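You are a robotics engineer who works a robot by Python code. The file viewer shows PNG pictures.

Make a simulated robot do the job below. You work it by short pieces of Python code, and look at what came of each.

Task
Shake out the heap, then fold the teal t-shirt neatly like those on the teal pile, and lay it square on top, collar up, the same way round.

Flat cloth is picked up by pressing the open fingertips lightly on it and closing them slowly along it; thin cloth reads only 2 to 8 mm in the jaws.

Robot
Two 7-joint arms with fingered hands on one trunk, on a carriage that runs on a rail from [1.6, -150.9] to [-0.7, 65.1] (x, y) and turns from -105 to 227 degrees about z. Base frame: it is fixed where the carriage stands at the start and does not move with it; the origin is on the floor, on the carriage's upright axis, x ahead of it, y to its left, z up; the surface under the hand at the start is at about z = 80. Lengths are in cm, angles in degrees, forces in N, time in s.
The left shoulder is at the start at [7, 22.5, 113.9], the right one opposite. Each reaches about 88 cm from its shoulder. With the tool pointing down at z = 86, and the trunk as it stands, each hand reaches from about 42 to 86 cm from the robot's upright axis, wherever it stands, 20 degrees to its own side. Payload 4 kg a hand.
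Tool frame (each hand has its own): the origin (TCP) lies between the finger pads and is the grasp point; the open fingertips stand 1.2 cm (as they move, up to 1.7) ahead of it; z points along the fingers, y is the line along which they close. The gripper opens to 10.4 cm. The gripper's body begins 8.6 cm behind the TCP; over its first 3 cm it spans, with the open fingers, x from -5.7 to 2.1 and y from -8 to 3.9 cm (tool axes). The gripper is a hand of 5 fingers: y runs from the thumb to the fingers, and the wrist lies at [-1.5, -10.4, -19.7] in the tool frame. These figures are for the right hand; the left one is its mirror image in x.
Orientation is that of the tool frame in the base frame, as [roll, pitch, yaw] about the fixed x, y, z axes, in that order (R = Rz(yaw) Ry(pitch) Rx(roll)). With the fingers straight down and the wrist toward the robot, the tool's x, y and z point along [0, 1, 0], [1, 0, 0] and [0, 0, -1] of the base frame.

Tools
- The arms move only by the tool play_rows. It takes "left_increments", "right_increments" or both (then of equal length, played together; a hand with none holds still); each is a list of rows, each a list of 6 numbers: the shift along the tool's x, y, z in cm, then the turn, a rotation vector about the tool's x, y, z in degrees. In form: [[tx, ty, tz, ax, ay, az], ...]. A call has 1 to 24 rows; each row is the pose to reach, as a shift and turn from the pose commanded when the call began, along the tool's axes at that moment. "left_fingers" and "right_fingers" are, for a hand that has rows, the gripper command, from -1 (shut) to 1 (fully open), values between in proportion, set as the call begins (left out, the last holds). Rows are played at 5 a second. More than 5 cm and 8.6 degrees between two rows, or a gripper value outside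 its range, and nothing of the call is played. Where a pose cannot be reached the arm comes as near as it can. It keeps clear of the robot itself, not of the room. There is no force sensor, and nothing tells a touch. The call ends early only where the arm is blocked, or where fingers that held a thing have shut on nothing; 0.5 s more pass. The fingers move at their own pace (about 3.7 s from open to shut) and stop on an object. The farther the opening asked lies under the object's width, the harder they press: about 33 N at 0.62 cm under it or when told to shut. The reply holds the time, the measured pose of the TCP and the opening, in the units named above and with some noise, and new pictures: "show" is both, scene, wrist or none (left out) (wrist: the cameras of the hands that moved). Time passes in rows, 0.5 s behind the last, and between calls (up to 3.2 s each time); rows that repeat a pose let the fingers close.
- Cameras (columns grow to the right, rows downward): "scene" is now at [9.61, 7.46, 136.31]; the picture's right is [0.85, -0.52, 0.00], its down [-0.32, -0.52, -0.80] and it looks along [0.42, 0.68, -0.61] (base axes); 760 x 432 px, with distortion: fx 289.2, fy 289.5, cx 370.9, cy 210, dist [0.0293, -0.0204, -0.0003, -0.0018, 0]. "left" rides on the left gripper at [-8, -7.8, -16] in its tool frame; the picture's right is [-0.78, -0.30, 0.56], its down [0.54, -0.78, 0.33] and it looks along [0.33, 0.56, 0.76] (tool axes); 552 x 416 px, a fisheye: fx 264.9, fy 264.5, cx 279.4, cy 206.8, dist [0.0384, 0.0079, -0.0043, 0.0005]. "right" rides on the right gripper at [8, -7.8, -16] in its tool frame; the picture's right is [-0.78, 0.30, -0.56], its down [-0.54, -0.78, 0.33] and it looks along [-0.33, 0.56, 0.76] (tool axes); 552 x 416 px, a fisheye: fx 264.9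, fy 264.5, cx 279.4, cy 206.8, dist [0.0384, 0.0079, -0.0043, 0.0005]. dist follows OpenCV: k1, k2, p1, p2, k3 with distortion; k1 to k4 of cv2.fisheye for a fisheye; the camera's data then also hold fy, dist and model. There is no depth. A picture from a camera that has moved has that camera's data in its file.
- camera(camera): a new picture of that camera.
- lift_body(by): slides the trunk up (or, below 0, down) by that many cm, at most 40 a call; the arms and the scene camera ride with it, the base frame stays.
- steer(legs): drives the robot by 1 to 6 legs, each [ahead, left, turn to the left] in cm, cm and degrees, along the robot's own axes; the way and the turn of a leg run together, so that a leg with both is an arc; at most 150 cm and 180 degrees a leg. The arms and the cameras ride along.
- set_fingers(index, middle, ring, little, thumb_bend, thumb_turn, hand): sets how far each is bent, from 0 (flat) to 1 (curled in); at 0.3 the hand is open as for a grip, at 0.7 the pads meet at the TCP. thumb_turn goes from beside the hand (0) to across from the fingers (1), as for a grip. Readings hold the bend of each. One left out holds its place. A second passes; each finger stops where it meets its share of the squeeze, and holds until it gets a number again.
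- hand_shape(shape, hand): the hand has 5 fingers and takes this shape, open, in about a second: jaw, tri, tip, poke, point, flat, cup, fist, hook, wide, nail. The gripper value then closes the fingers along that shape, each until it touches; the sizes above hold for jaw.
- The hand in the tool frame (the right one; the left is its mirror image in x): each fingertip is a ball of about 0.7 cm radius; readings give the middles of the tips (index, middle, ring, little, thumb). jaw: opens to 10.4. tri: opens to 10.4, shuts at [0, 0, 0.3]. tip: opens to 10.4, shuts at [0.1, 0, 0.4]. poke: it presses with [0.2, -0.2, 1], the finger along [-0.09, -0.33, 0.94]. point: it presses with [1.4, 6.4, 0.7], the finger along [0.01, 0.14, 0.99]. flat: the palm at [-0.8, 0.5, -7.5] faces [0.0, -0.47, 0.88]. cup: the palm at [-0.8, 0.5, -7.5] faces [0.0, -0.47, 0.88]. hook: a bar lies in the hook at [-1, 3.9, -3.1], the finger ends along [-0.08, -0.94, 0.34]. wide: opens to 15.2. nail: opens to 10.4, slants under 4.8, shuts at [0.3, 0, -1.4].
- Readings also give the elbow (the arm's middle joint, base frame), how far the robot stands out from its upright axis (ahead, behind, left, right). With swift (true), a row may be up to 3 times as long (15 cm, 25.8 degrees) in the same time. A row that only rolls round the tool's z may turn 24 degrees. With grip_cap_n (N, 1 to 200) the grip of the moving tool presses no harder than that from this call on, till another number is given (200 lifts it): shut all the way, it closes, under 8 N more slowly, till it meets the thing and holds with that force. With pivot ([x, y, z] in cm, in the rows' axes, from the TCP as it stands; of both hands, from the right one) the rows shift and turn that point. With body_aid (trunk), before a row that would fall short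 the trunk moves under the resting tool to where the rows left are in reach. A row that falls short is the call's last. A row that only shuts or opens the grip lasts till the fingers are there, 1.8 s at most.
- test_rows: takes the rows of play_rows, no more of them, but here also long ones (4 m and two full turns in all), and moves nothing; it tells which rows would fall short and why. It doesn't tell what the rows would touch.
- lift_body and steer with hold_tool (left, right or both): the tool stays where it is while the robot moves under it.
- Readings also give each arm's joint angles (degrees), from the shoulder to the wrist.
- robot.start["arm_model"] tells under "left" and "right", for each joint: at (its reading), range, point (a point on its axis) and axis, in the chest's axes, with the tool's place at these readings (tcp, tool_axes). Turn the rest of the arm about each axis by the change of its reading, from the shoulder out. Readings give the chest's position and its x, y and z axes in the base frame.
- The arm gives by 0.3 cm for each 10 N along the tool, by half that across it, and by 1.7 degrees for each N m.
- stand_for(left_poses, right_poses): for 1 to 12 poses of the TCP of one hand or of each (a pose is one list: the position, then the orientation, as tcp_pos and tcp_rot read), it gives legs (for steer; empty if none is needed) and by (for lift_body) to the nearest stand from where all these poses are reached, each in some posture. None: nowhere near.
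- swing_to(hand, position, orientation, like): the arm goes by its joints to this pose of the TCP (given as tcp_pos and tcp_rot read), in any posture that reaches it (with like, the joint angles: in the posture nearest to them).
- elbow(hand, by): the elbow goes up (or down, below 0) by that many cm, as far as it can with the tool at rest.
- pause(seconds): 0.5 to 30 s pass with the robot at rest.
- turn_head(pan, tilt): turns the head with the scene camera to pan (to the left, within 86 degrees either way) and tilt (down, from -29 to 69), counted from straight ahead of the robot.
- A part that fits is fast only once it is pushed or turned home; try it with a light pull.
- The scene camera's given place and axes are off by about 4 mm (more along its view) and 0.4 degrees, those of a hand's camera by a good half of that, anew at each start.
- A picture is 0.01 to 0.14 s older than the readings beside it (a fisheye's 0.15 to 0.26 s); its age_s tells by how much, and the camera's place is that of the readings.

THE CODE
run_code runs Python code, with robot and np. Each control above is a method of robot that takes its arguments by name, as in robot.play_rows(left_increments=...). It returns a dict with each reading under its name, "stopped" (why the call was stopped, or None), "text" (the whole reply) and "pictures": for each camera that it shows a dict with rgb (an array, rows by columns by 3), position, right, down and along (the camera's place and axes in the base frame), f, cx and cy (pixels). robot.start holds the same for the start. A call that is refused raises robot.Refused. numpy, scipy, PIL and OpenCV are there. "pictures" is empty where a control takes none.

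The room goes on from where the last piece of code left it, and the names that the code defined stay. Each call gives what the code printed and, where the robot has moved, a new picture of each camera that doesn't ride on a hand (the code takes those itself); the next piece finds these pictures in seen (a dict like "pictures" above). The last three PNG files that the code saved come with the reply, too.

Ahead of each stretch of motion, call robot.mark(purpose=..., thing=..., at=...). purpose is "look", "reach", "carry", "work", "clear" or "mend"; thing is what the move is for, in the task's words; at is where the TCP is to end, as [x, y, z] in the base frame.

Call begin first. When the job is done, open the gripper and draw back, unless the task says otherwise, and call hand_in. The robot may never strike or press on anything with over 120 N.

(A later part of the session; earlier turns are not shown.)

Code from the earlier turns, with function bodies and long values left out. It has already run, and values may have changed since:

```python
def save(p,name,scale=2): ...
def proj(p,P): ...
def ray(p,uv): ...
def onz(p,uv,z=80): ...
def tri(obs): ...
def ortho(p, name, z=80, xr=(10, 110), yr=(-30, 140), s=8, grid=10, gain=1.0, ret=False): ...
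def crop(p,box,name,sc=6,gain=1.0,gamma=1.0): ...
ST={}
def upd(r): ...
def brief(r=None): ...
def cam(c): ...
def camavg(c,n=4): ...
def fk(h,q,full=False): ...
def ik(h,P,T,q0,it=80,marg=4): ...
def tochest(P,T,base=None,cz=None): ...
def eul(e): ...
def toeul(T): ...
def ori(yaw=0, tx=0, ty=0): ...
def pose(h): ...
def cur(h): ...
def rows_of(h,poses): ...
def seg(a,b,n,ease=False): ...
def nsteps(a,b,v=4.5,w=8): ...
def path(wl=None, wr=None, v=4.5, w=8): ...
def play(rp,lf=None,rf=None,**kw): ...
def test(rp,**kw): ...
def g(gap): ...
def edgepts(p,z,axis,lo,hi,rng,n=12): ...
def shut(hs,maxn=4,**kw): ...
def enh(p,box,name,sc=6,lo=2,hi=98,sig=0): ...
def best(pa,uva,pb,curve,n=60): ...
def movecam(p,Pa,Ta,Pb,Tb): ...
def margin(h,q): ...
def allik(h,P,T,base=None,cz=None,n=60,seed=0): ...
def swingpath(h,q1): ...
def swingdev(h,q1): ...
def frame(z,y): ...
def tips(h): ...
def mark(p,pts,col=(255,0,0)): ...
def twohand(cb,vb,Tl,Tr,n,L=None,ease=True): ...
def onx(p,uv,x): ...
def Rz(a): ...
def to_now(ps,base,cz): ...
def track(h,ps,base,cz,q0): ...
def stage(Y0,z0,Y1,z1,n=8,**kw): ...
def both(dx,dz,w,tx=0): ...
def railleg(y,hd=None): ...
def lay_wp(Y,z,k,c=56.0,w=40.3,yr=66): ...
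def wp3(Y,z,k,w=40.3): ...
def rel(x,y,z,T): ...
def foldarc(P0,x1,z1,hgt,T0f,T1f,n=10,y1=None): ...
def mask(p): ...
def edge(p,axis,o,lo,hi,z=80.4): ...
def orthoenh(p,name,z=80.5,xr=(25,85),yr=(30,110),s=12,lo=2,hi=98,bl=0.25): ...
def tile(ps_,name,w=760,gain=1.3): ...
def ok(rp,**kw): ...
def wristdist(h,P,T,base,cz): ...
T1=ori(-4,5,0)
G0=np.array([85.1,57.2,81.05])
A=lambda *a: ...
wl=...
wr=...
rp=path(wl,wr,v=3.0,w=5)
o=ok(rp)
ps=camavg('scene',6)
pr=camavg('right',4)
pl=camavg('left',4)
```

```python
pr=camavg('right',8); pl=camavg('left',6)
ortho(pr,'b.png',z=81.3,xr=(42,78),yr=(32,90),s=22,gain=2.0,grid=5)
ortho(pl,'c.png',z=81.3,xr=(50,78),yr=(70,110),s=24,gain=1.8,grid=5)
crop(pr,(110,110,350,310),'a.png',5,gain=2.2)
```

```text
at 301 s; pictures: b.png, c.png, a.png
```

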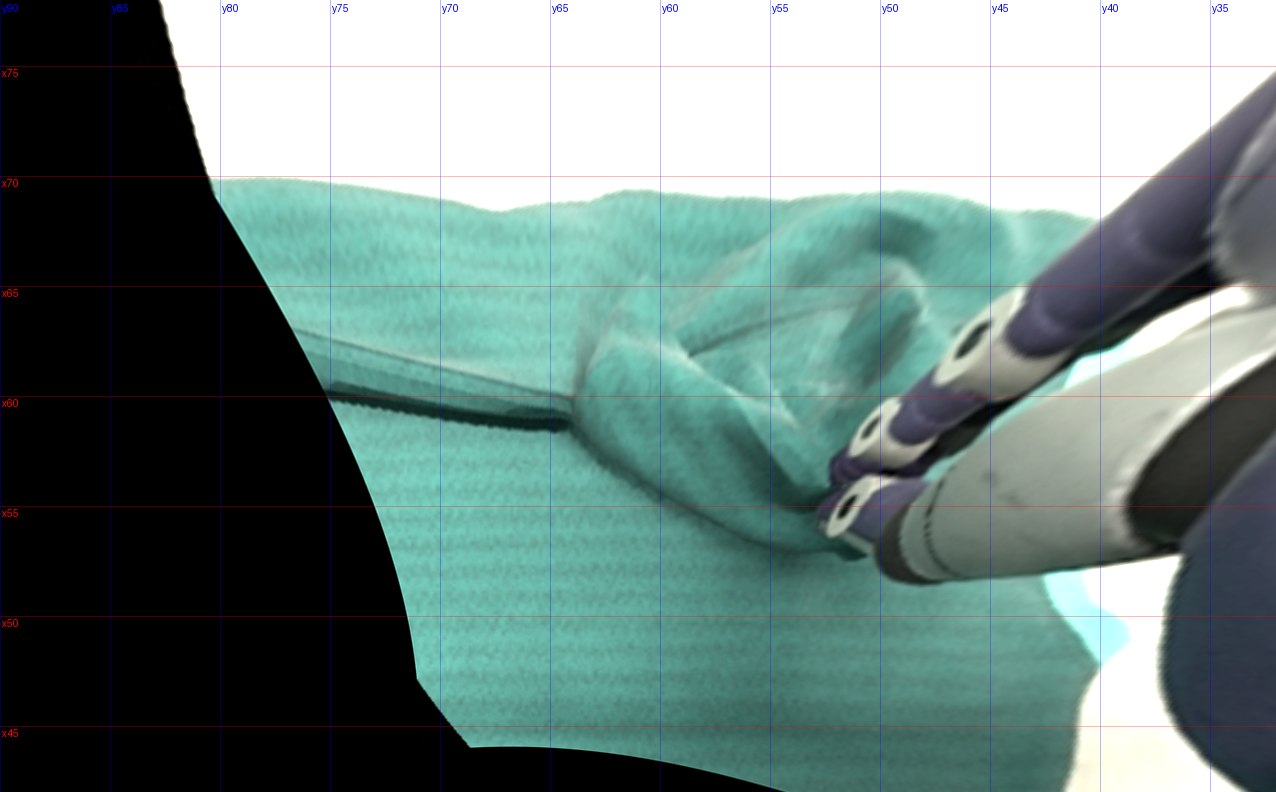

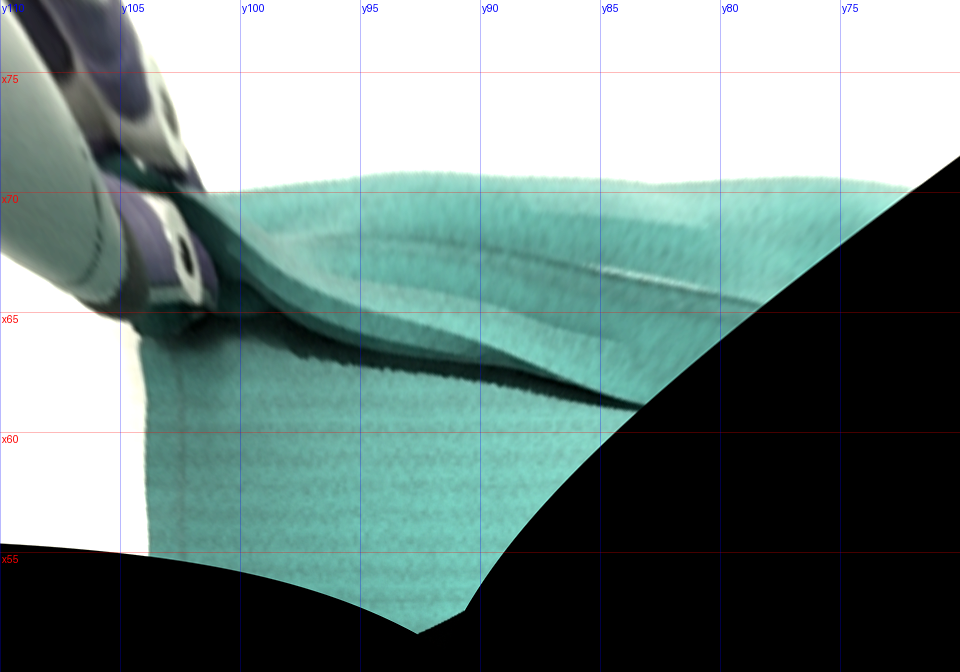

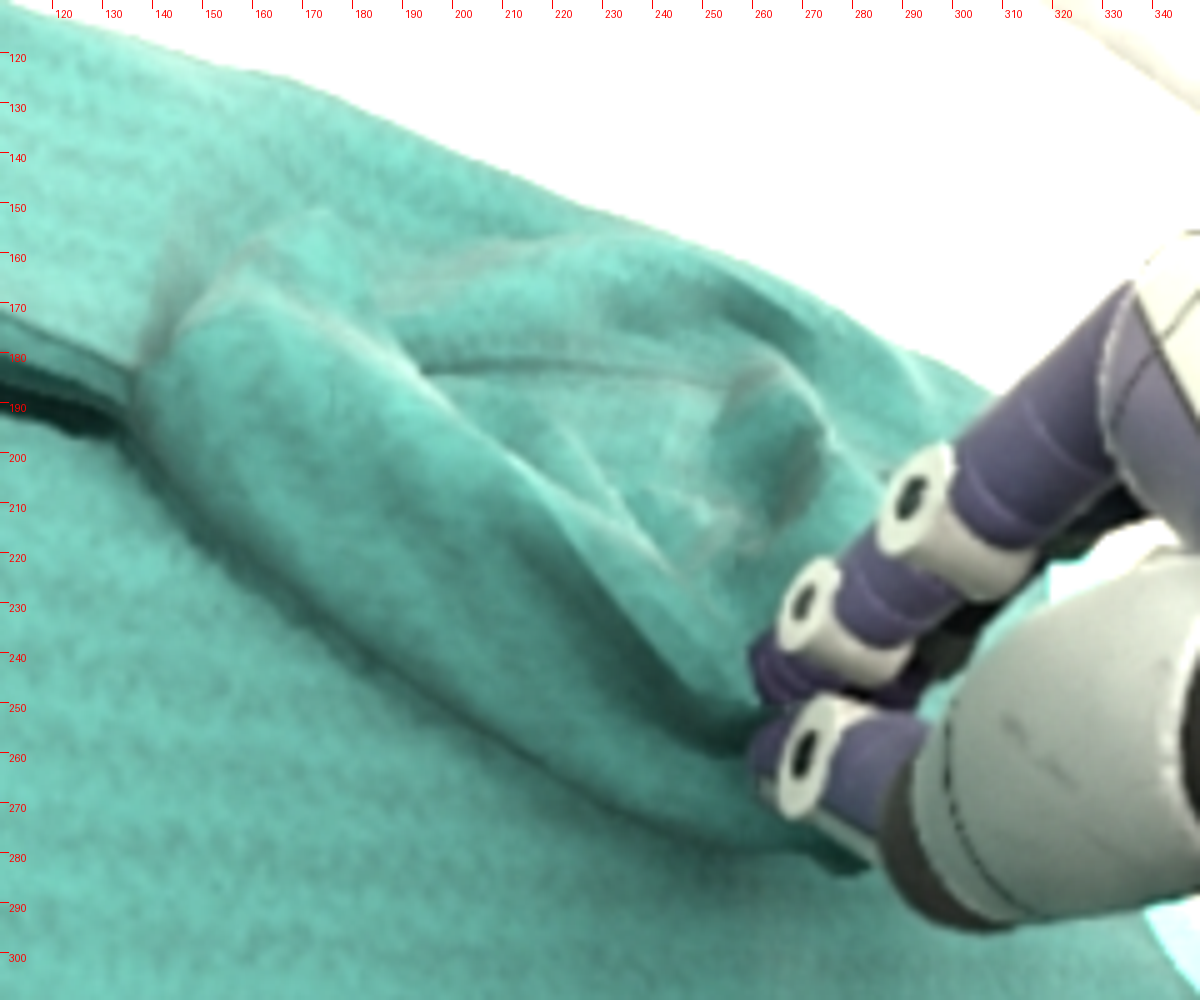

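```python
wl=[(A(64.0,101.4,83.0),ori(0,38,0))]
wr=[(A(50.4,55.2,83.6),ori(-22,26,0))]
rp=path(wl,wr,v=0.9,w=2); o=ok(rp); print(o,len(rp['right']))
if o[0]: play(rp); brief()
print(ST['right_fingertips'],ST['left_fingertips'])
ps=camavg('scene',6); pr=camavg('right',6); pl=camavg('left',4)
ortho(pr,'b.png',z=81.3,xr=(42,78),yr=(32,90),s=22,gain=2.0,grid=5)
ortho(pl,'c.png',z=81.3,xr=(50,78),yr=(70,110),s=24,gain=1.8,grid=5); ortho(ps,'a.png',z=80.8,xr=(25,85),yr=(30,110),s=14,gain=1.5)
```

```text
(True, 'every row is in reach') 4
t 302.3 stopped None base [-0.92, 64.33, 11.7] chest [-0.69, 64.3, 113.75]
  left [63.98, 101.37, 83.01] [142.2, -0.2, 90.1] gap 0.0 q [25.0, 29.8, -23.9, 89.7, 17.7, -28.2, 19.0] elb [12.2, 106.6, 87.4]
  right [50.36, 55.24, 83.64] [154.0, 0.2, 68.1] gap 0.0 q [92.8, 27.9, -129.6, 127.8, -151.8, 110.2, -36.6] elb [43.9, 35.8, 114.0]
[[0.5, 0.32, 0.37], [-0.72, 0.37, 0.43], [-2.82, -0.1, 0.06], [-4.26, 0.12, -1.26], [-0.1, -0.82, 0.28]] [[-0.59, 0.73, 0.46], [1.15, 0.25, 0.48], [2.84, 0.02, -0.05], [4.24, 0.18, -1.19], [-0.25, -0.83, 0.49]]
at 302 s; pictures: scene, b.png, c.png, a.png
```

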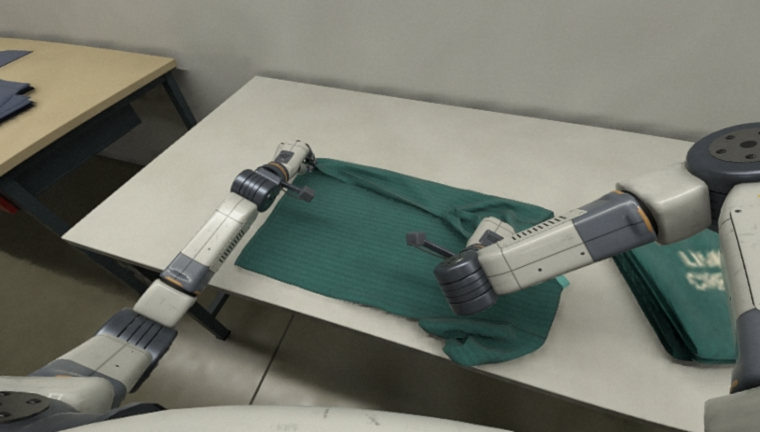

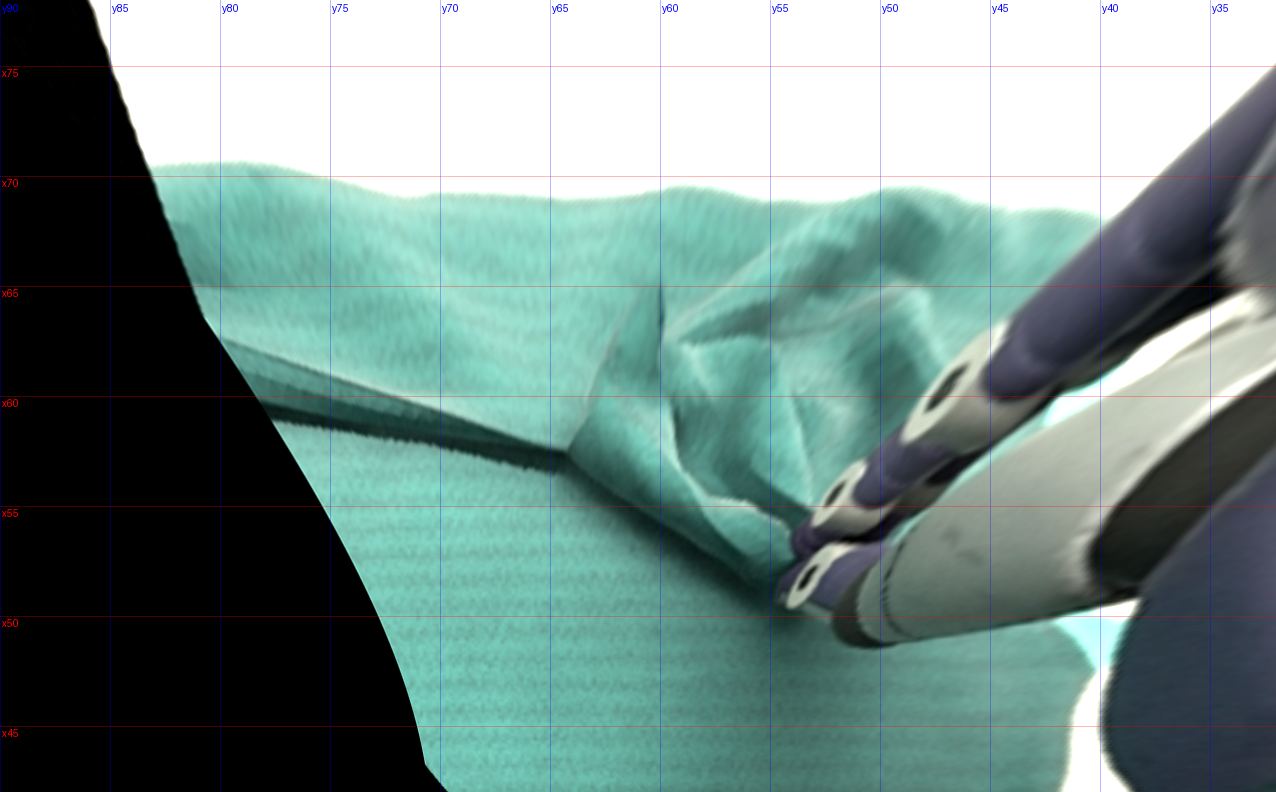

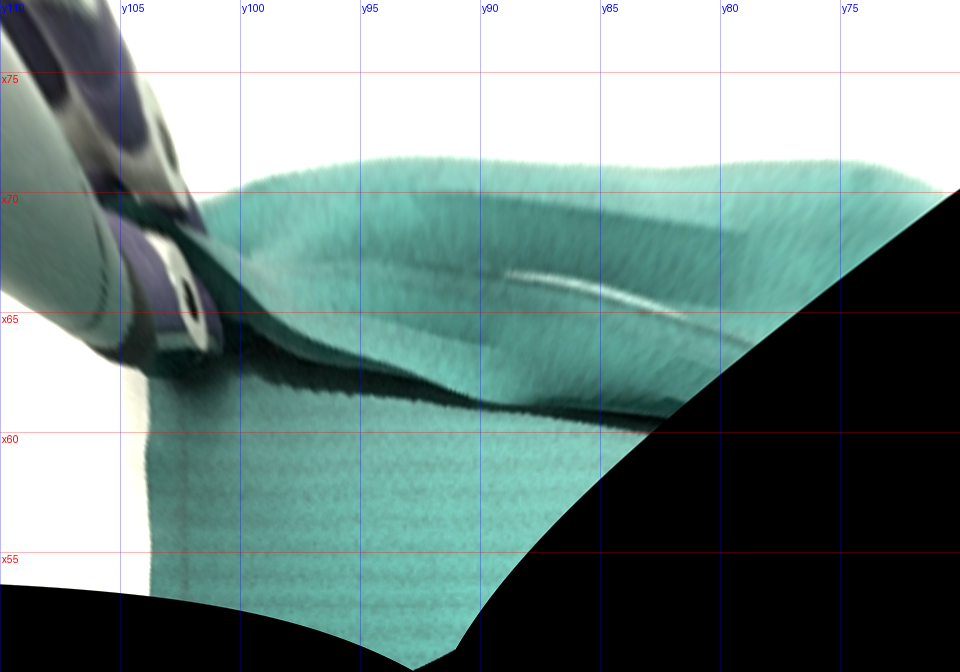

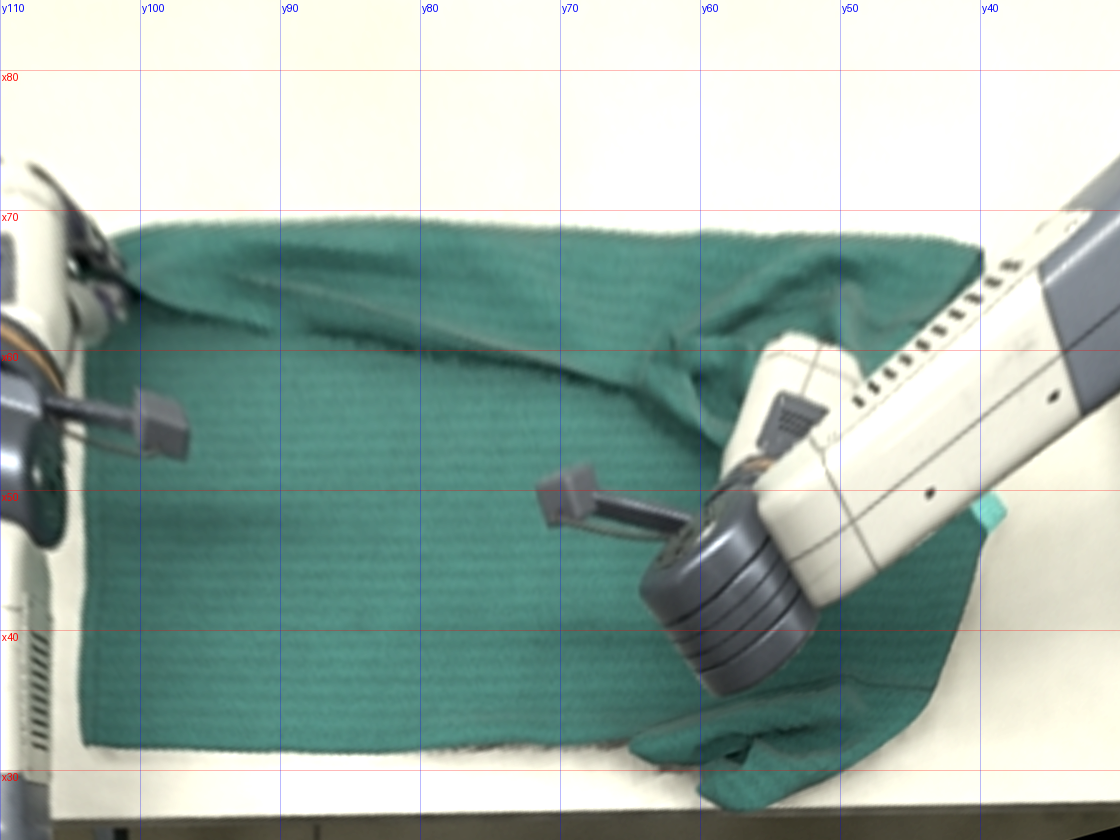

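```python
wr=[(A(49.6,58.6,83.8),ori(-15,26,0))]
rp=path(None,wr,v=1.0,w=2.5); o=ok(rp); print(o,len(rp['right']))
if o[0]: play(rp); brief()
print(ST['right_fingertips'],ST['left_fingertips'])
ps=camavg('scene',6); pr=camavg('right',6)
ortho(pr,'b.png',z=81.3,xr=(42,78),yr=(32,90),s=22,gain=2.0,grid=5)
ortho(ps,'a.png',z=80.8,xr=(25,85),yr=(30,110),s=14,gain=1.5); save(pr,'r.png')
```

```text
(True, 'every row is in reach') 4
t 303.7 stopped None base [-0.92, 64.33, 11.7] chest [-0.69, 64.32, 113.75]
  left [63.98, 101.38, 83.0] [142.2, -0.2, 90.1] gap 0.0 q [25.0, 29.8, -23.9, 89.7, 17.7, -28.2, 19.0] elb [12.2, 106.6, 87.4]
  right [49.62, 58.6, 83.77] [154.1, 0.3, 74.9] gap 0.0 q [93.2, 24.3, -129.7, 128.2, -153.7, 108.5, -38.5] elb [44.4, 38.0, 114.3]
[[0.5, 0.32, 0.37], [-0.72, 0.37, 0.43], [-2.82, -0.1, 0.06], [-4.26, 0.12, -1.26], [-0.1, -0.82, 0.28]] [[-0.59, 0.73, 0.46], [1.15, 0.25, 0.48], [2.84, 0.02, -0.05], [4.24, 0.18, -1.19], [-0.25, -0.83, 0.49]]
at 304 s; pictures: scene, b.png, a.png, r.png
```

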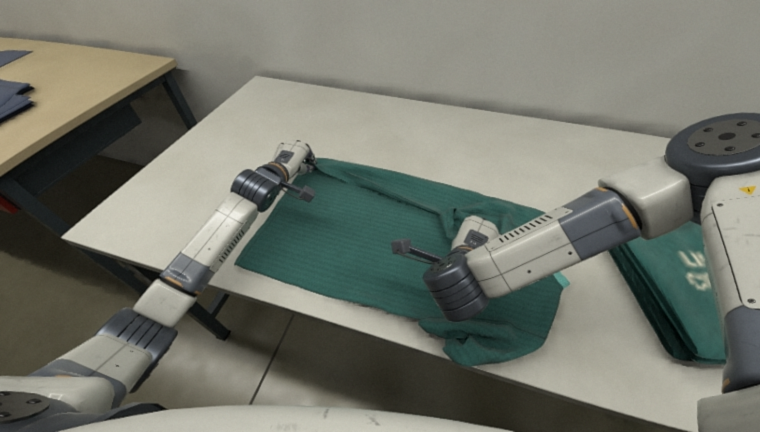

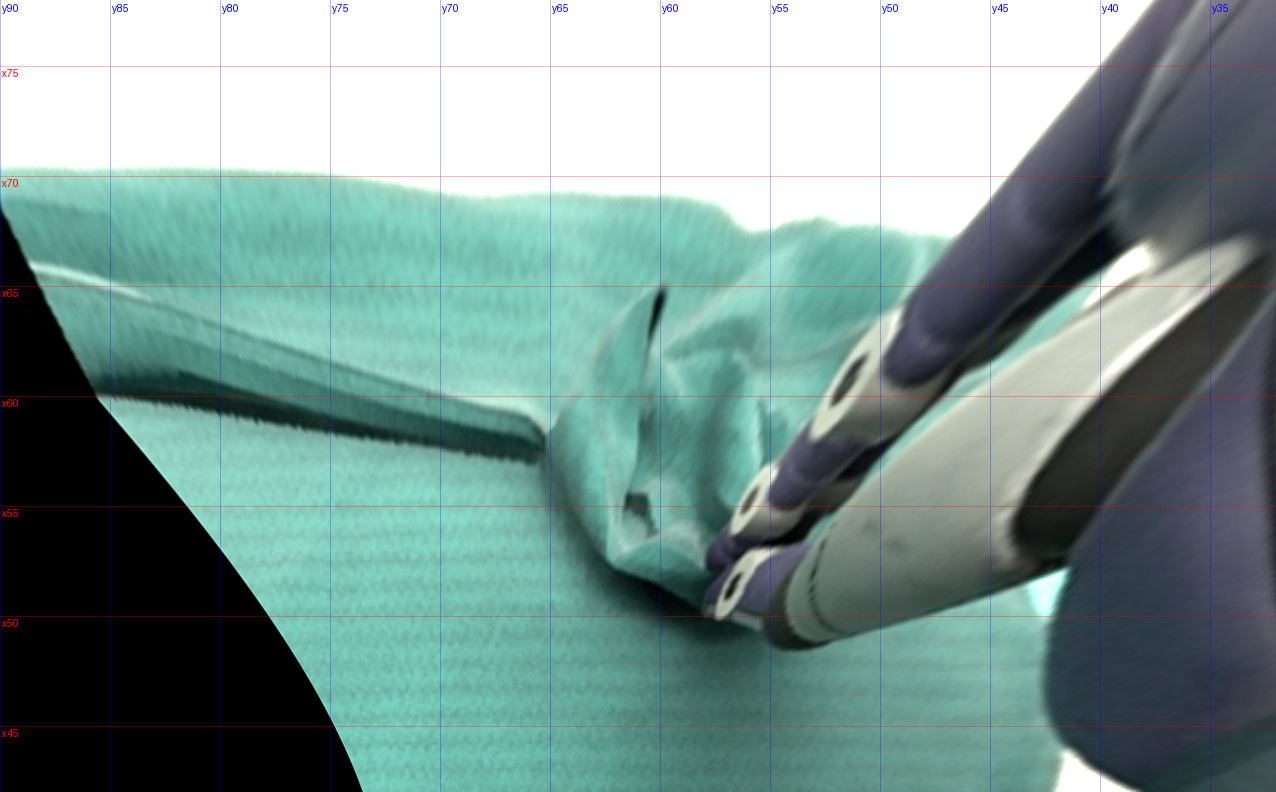

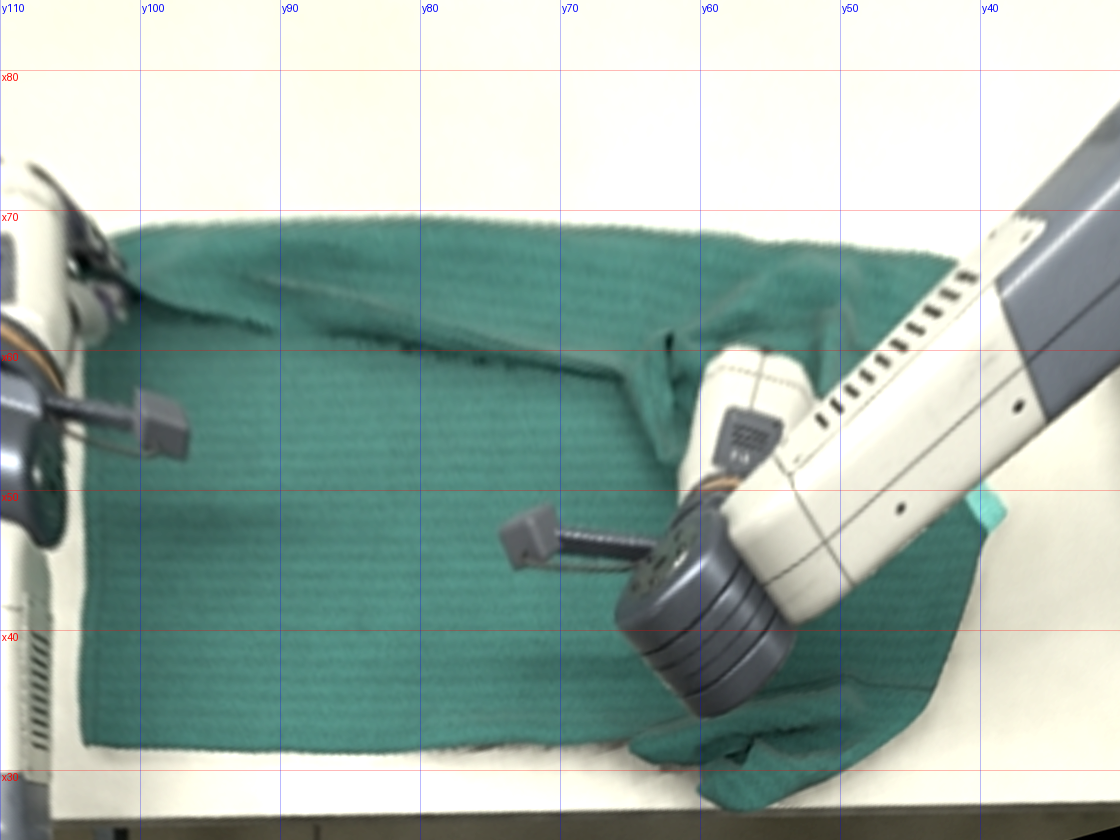

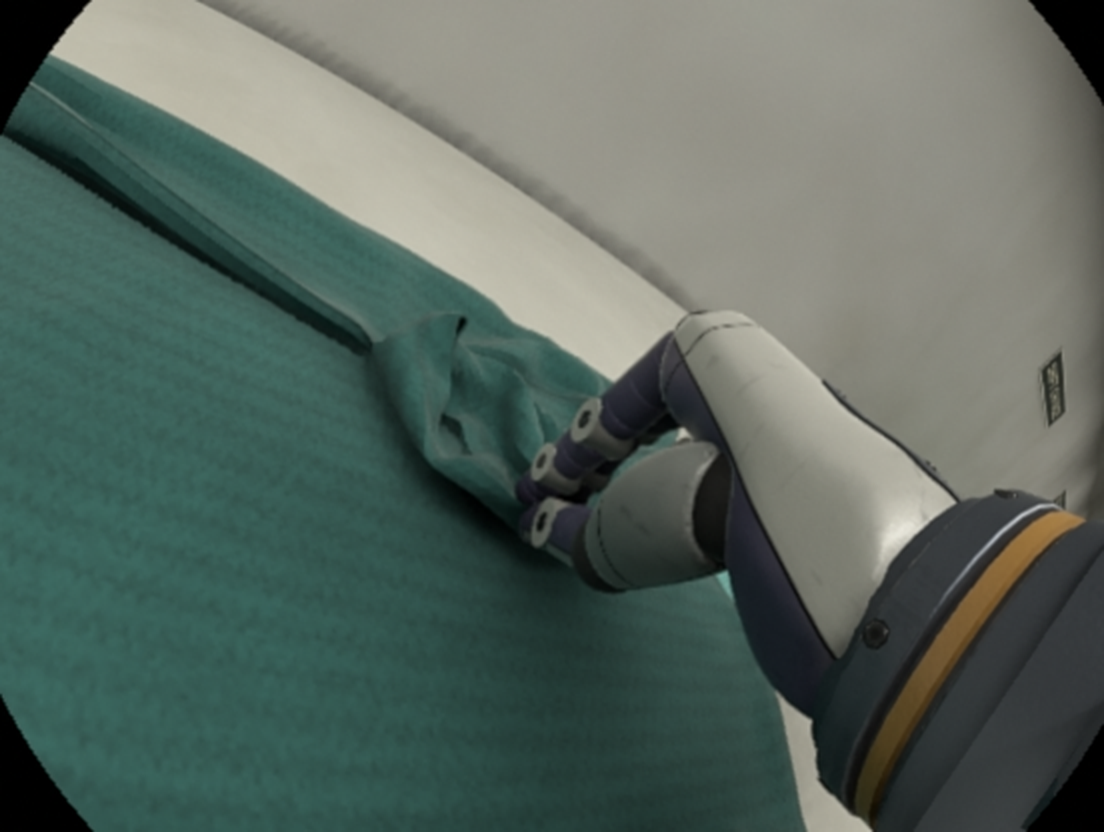

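```python
robot.mark(purpose='mend',thing='crease at the far shoulder',at=[51.2,56.3,83.6])
wr=[(A(53.5,57.0,90.5),ori(-15,20,0)),(A(61.0,56.0,96.3),ori(-12,14,0)),(A(70.0,55.5,97.3),ori(-10,8,0)),(A(77.0,55.3,94.8),ori(-10,6,0))]
rp=path(None,wr,v=3.2,w=5); o=ok(rp); print(o,len(rp['right']))
if o[0]: play(rp); brief()
print(ST['right_fingertips'],ST['left_fingertips'])
ps=camavg('scene',6); pr=camavg('right',6)
ortho(ps,'a.png',z=80.8,xr=(25,95),yr=(30,110),s=14,gain=1.5); save(pr,'r.png'); crop(ps,(280,80,600,260),'s.png',4.5,gain=1.6)
```

```text
(True, 'every row is in reach') 12
t 306.6 stopped None base [-0.92, 64.33, 11.7] chest [-0.7, 64.31, 113.92]
  left [63.98, 101.37, 83.0] [142.3, -0.2, 90.1] gap 0.0 q [24.9, 29.7, -23.9, 89.5, 17.6, -28.0, 19.0] elb [12.1, 106.5, 87.5]
  right [77.01, 55.32, 94.81] [174.0, -0.2, 80.0] gap 0.0 q [104.6, 31.9, -116.7, 74.2, -115.6, 58.6, -103.3] elb [42.6, 33.6, 120.6]
[[0.5, 0.32, 0.37], [-0.72, 0.37, 0.43], [-2.72, -0.13, 0.14], [-4.26, 0.12, -1.26], [-0.1, -0.82, 0.28]] [[-0.59, 0.73, 0.46], [1.15, 0.25, 0.48], [2.84, 0.02, -0.05], [4.24, 0.18, -1.19], [-0.25, -0.83, 0.49]]
at 308 s; pictures: scene, a.png, r.png, s.png
```

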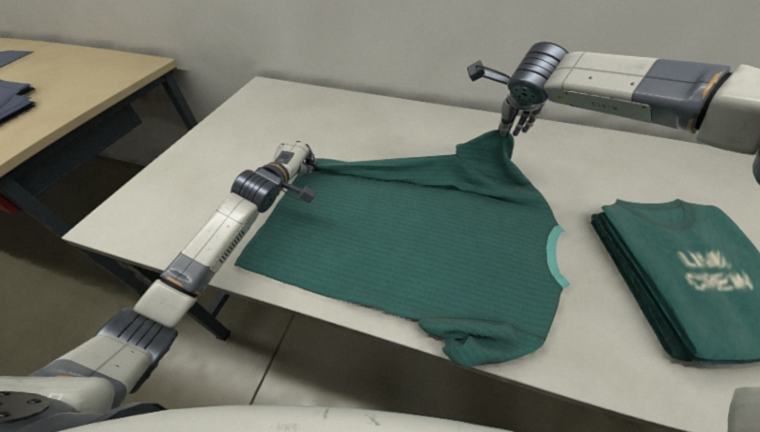

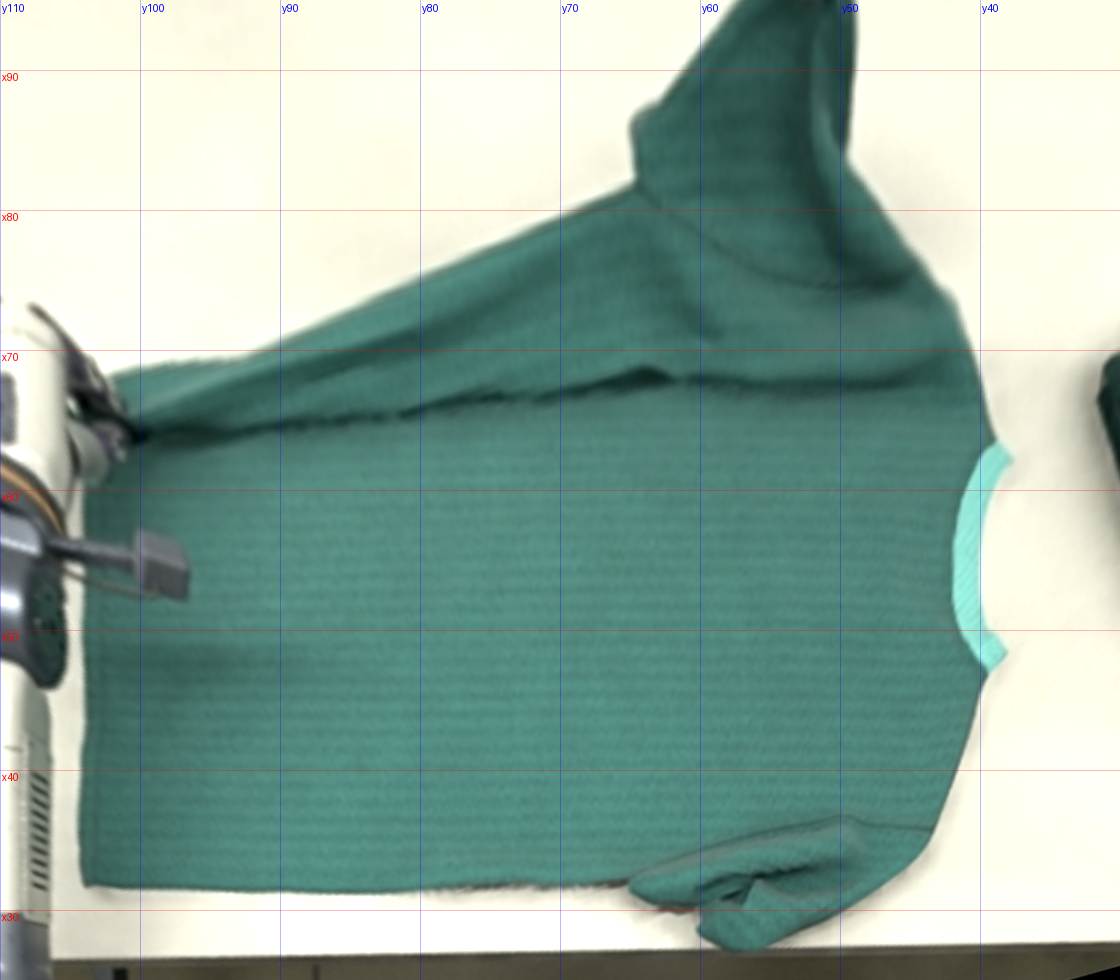

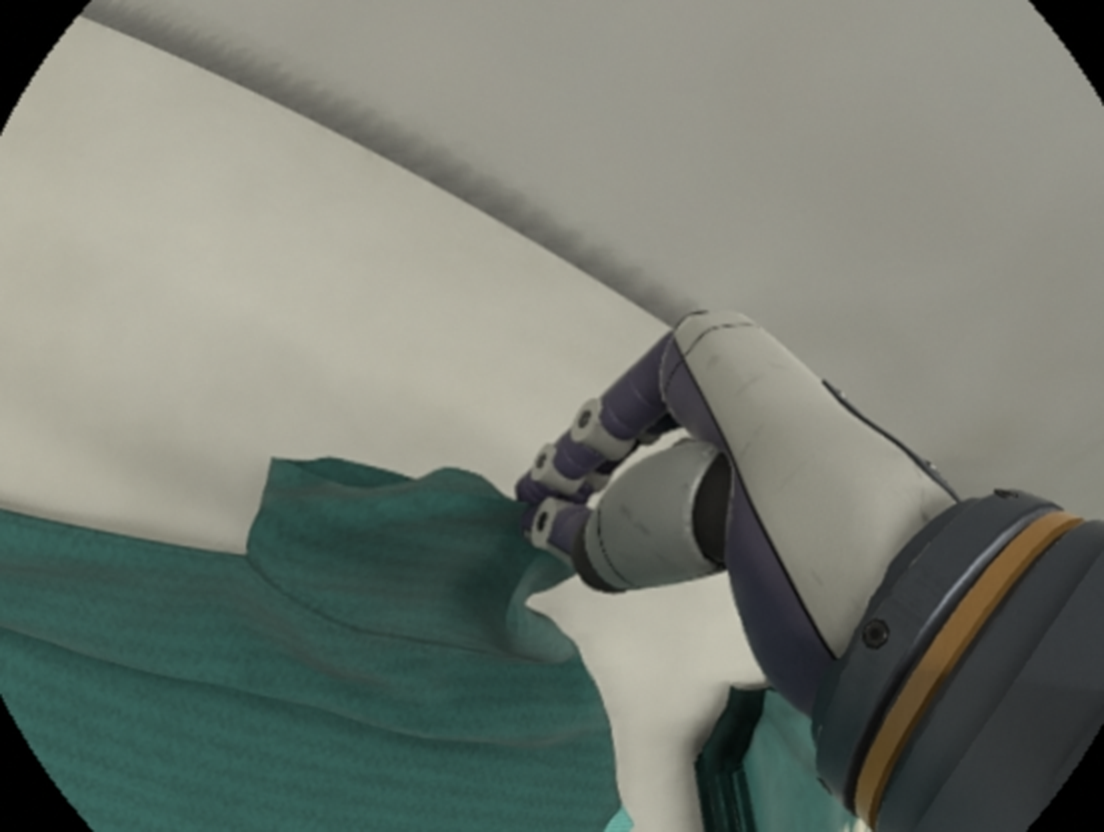

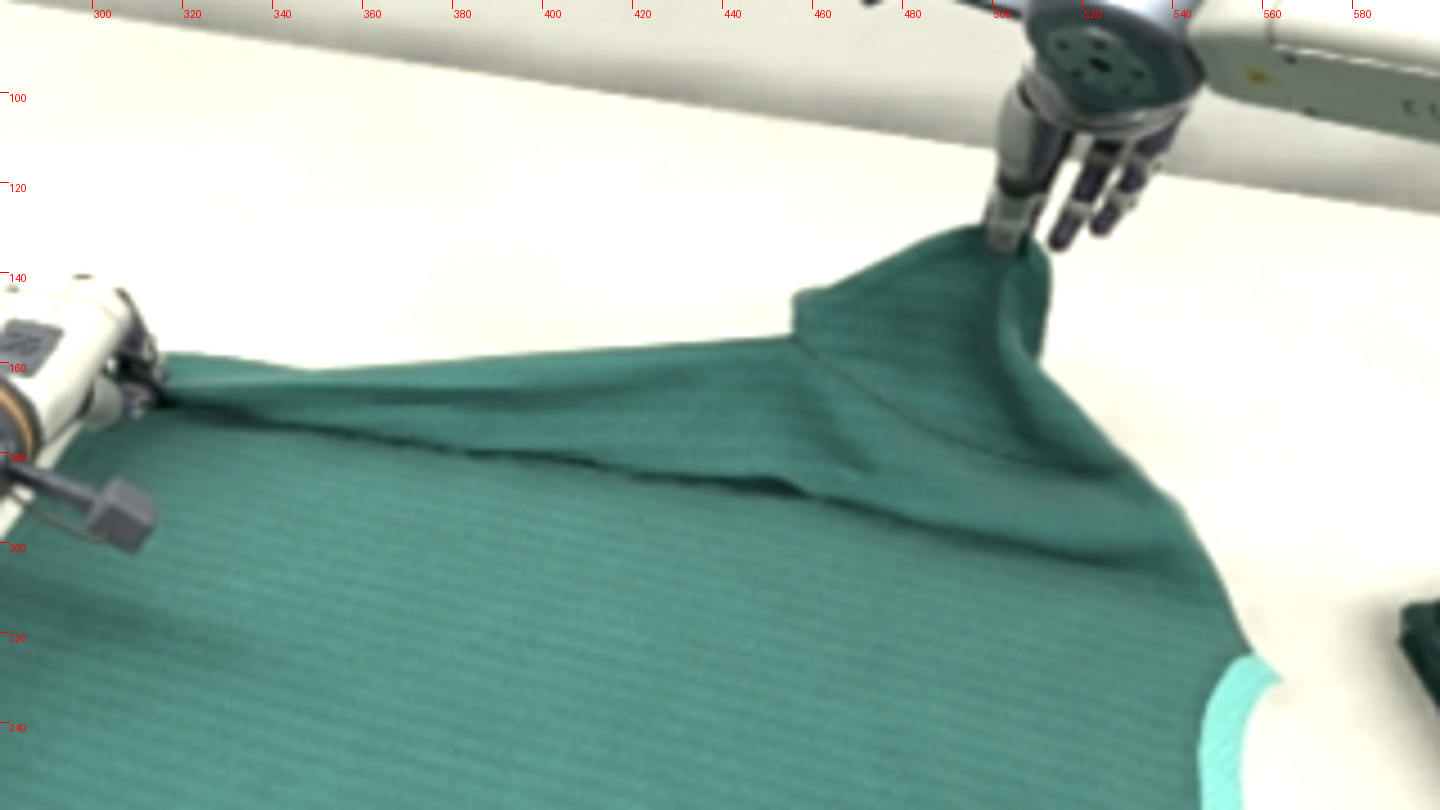

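```python
robot.mark(purpose='work',thing='fold far side and sleeve of the teal t-shirt',at=[51.2,56.2,83.6])
wr=[(A(70.0,55.8,97.2),ori(-12,10,0)),(A(62.0,56.2,96.4),ori(-15,16,0)),(A(55.6,56.3,91.6),ori(-19,22,0)),(A(52.4,56.3,86.8),ori(-20,25,0)),(A(51.3,56.2,83.8),ori(-20,26,0))]
rp=path(None,wr,v=3.0,w=5); o=ok(rp); print(o,len(rp['right']))
if o[0]: play(rp); brief()
print(ST['right_fingertips'],ST['left_fingertips'])
ps=camavg('scene',6); pr=camavg('right',6)
ortho(pr,'b.png',z=81.3,xr=(42,78),yr=(32,90),s=22,gain=2.0,grid=5)
ortho(ps,'a.png',z=80.8,xr=(25,85),yr=(30,110),s=14,gain=1.5); save(pr,'r.png')
```

```text
(True, 'every row is in reach') 13
t 310.9 stopped None base [-0.92, 64.33, 11.7] chest [-0.68, 64.31, 113.92]
  left [63.99, 101.37, 82.99] [142.3, -0.2, 90.1] gap 0.0 q [24.9, 29.7, -23.9, 89.5, 17.6, -28.0, 19.0] elb [12.1, 106.5, 87.5]
  right [51.31, 56.19, 83.81] [154.1, -0.2, 70.1] gap 0.0 q [94.3, 26.9, -130.7, 126.5, -152.1, 107.2, -37.1] elb [44.0, 36.4, 115.0]
[[0.5, 0.32, 0.37], [-0.72, 0.37, 0.43], [-2.72, -0.13, 0.14], [-4.26, 0.12, -1.26], [-0.1, -0.82, 0.28]] [[-0.59, 0.73, 0.46], [1.15, 0.25, 0.48], [2.84, 0.02, -0.05], [4.24, 0.18, -1.19], [-0.25, -0.83, 0.49]]
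at 311 s; pictures: scene, b.png, a.png, r.png
```

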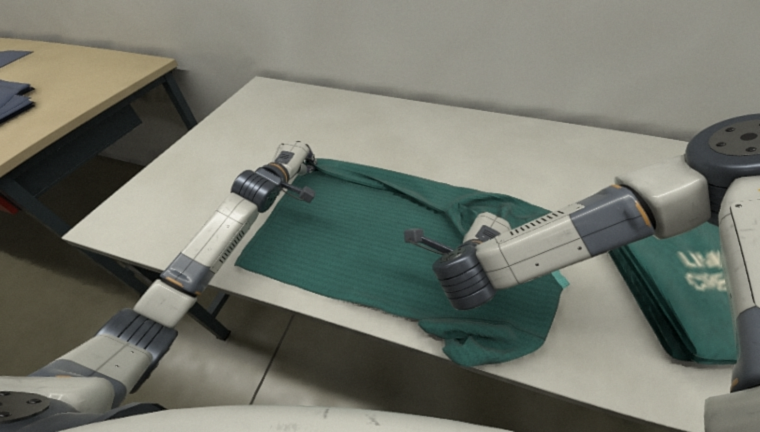

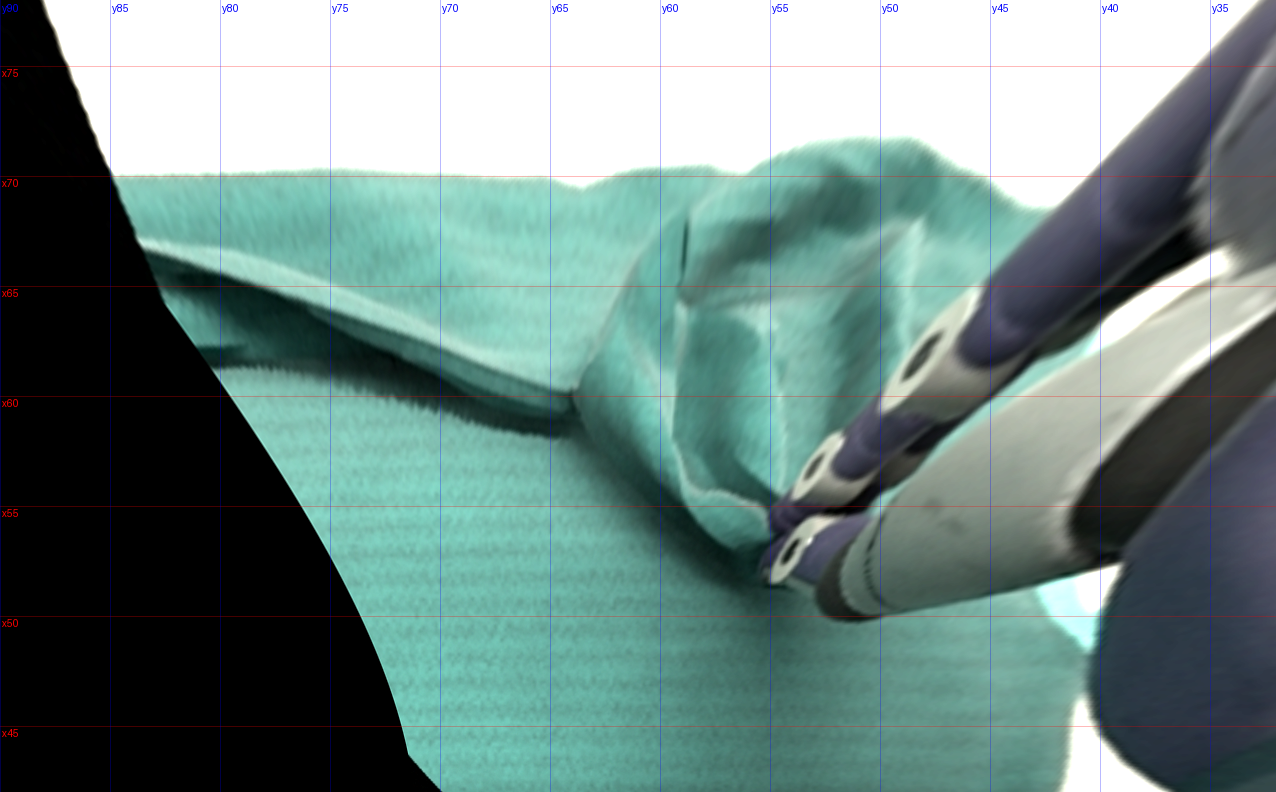

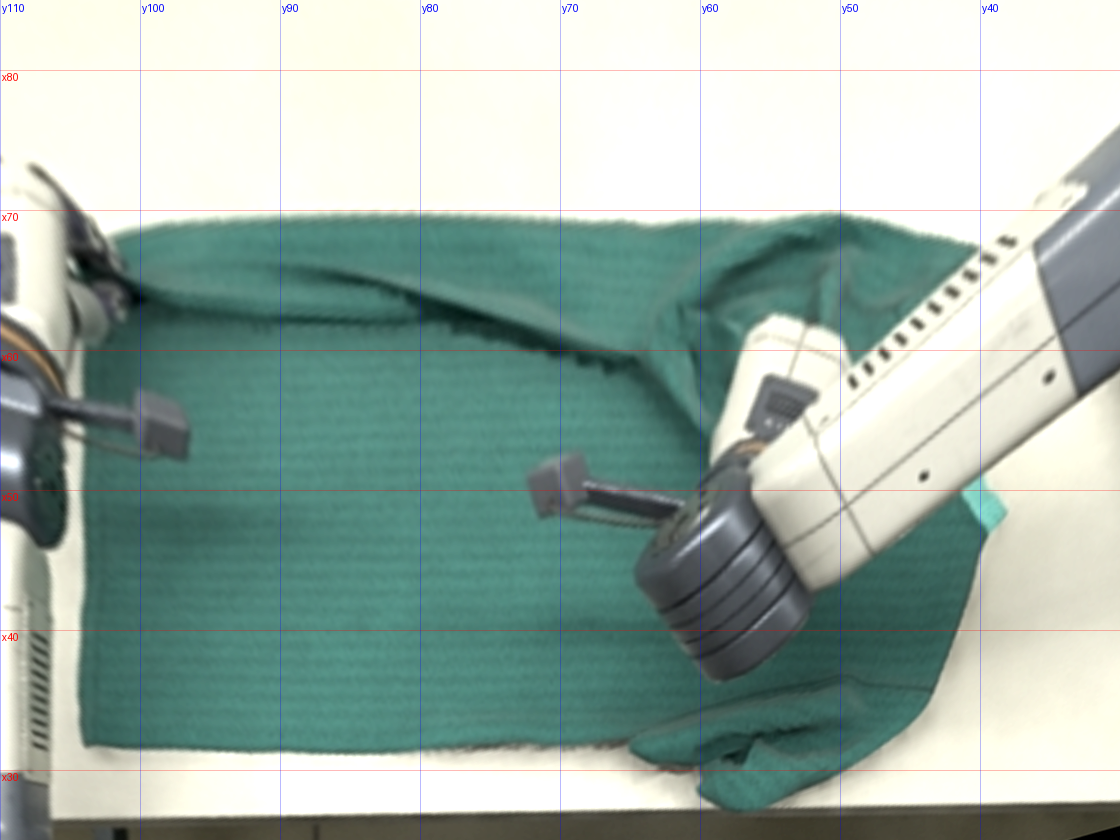

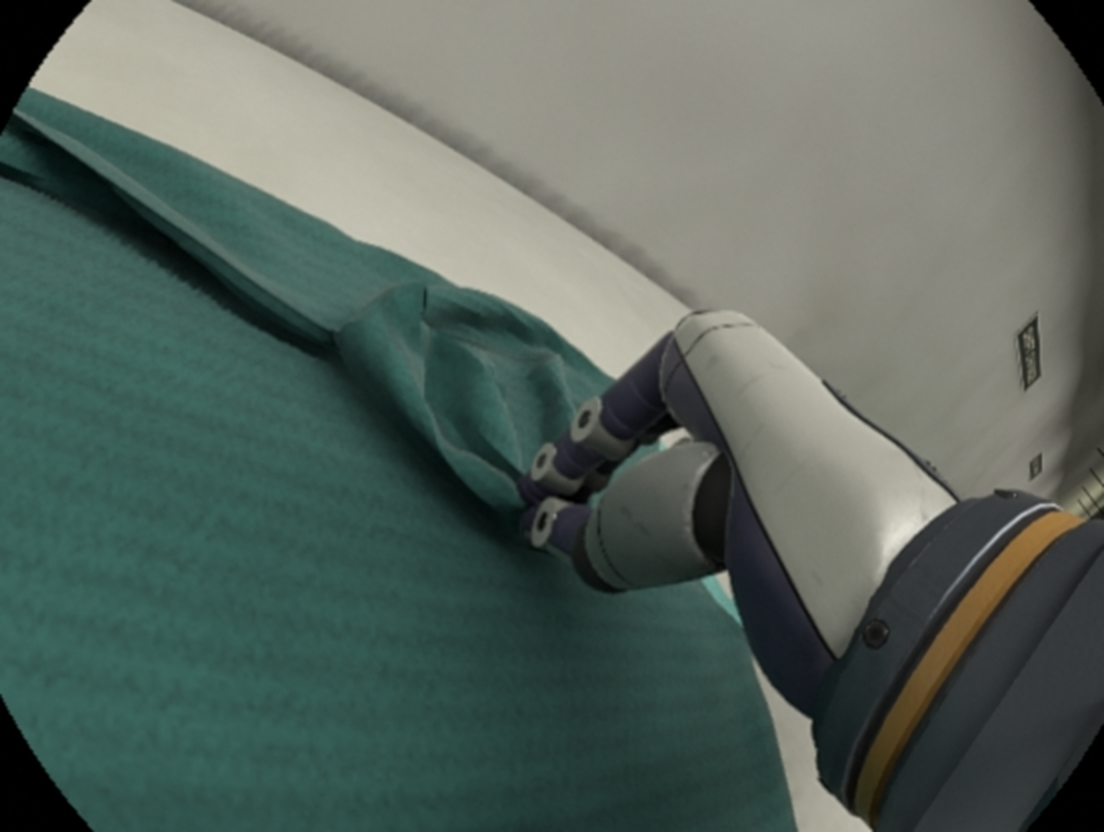

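```python
wl=[(A(63.2,101.4,82.8),ori(0,32,0))]; wr=[(A(50.1,56.1,83.2),ori(-20,22,0))]
play(path(wl,wr,v=0.7,w=3))
robot.mark(purpose='clear',thing='far side of the teal t-shirt',at=[55,101,90])
wl=[(A(62.8,101.4,82.8),ori(0,18,0)),(A(57.0,101.4,82.9),ori(0,10,0)),(A(53.0,101.4,89.0),ori(0,5,0))]
wr=[(A(49.8,56.1,83.1),ori(-20,14,0)),(A(45.0,57.3,83.1),ori(-15,8,0)),(A(44.0,57.5,90.0),ori(-8,0,0))]
rp=path(wl,wr,v=[0.5,1.6,2.5],w=[4.0,5,5][0]); o=ok(rp); print(o,len(rp['right']))
if o[0]: play(rp,lf=g(2.8),rf=g(2.8)); brief()
ps=camavg('scene',6); pr=camavg('right',6); pl=camavg('left',6)
ortho(ps,'a.png',z=80.8,xr=(25,85),yr=(30,110),s=14,gain=1.5); save(pr,'r.png'); save(pl,'l.png')
```

```text
(True, 'every row is in reach') 11
t 316.0 stopped None base [-0.92, 64.33, 11.7] chest [-0.68, 64.32, 113.78]
  left [52.96, 101.31, 89.01] [175.1, -0.3, 90.0] gap 2.96 q [37.6, 42.6, -28.1, 107.0, 41.5, -77.6, 22.1] elb [13.6, 113.2, 94.5]
  right [43.99, 57.52, 90.03] [179.8, -0.1, 81.8] gap 2.89 q [108.4, 41.2, -118.7, 139.4, -126.5, 87.5, -57.5] elb [40.3, 28.4, 121.3]
at 316 s; pictures: scene, a.png, r.png, l.png
```

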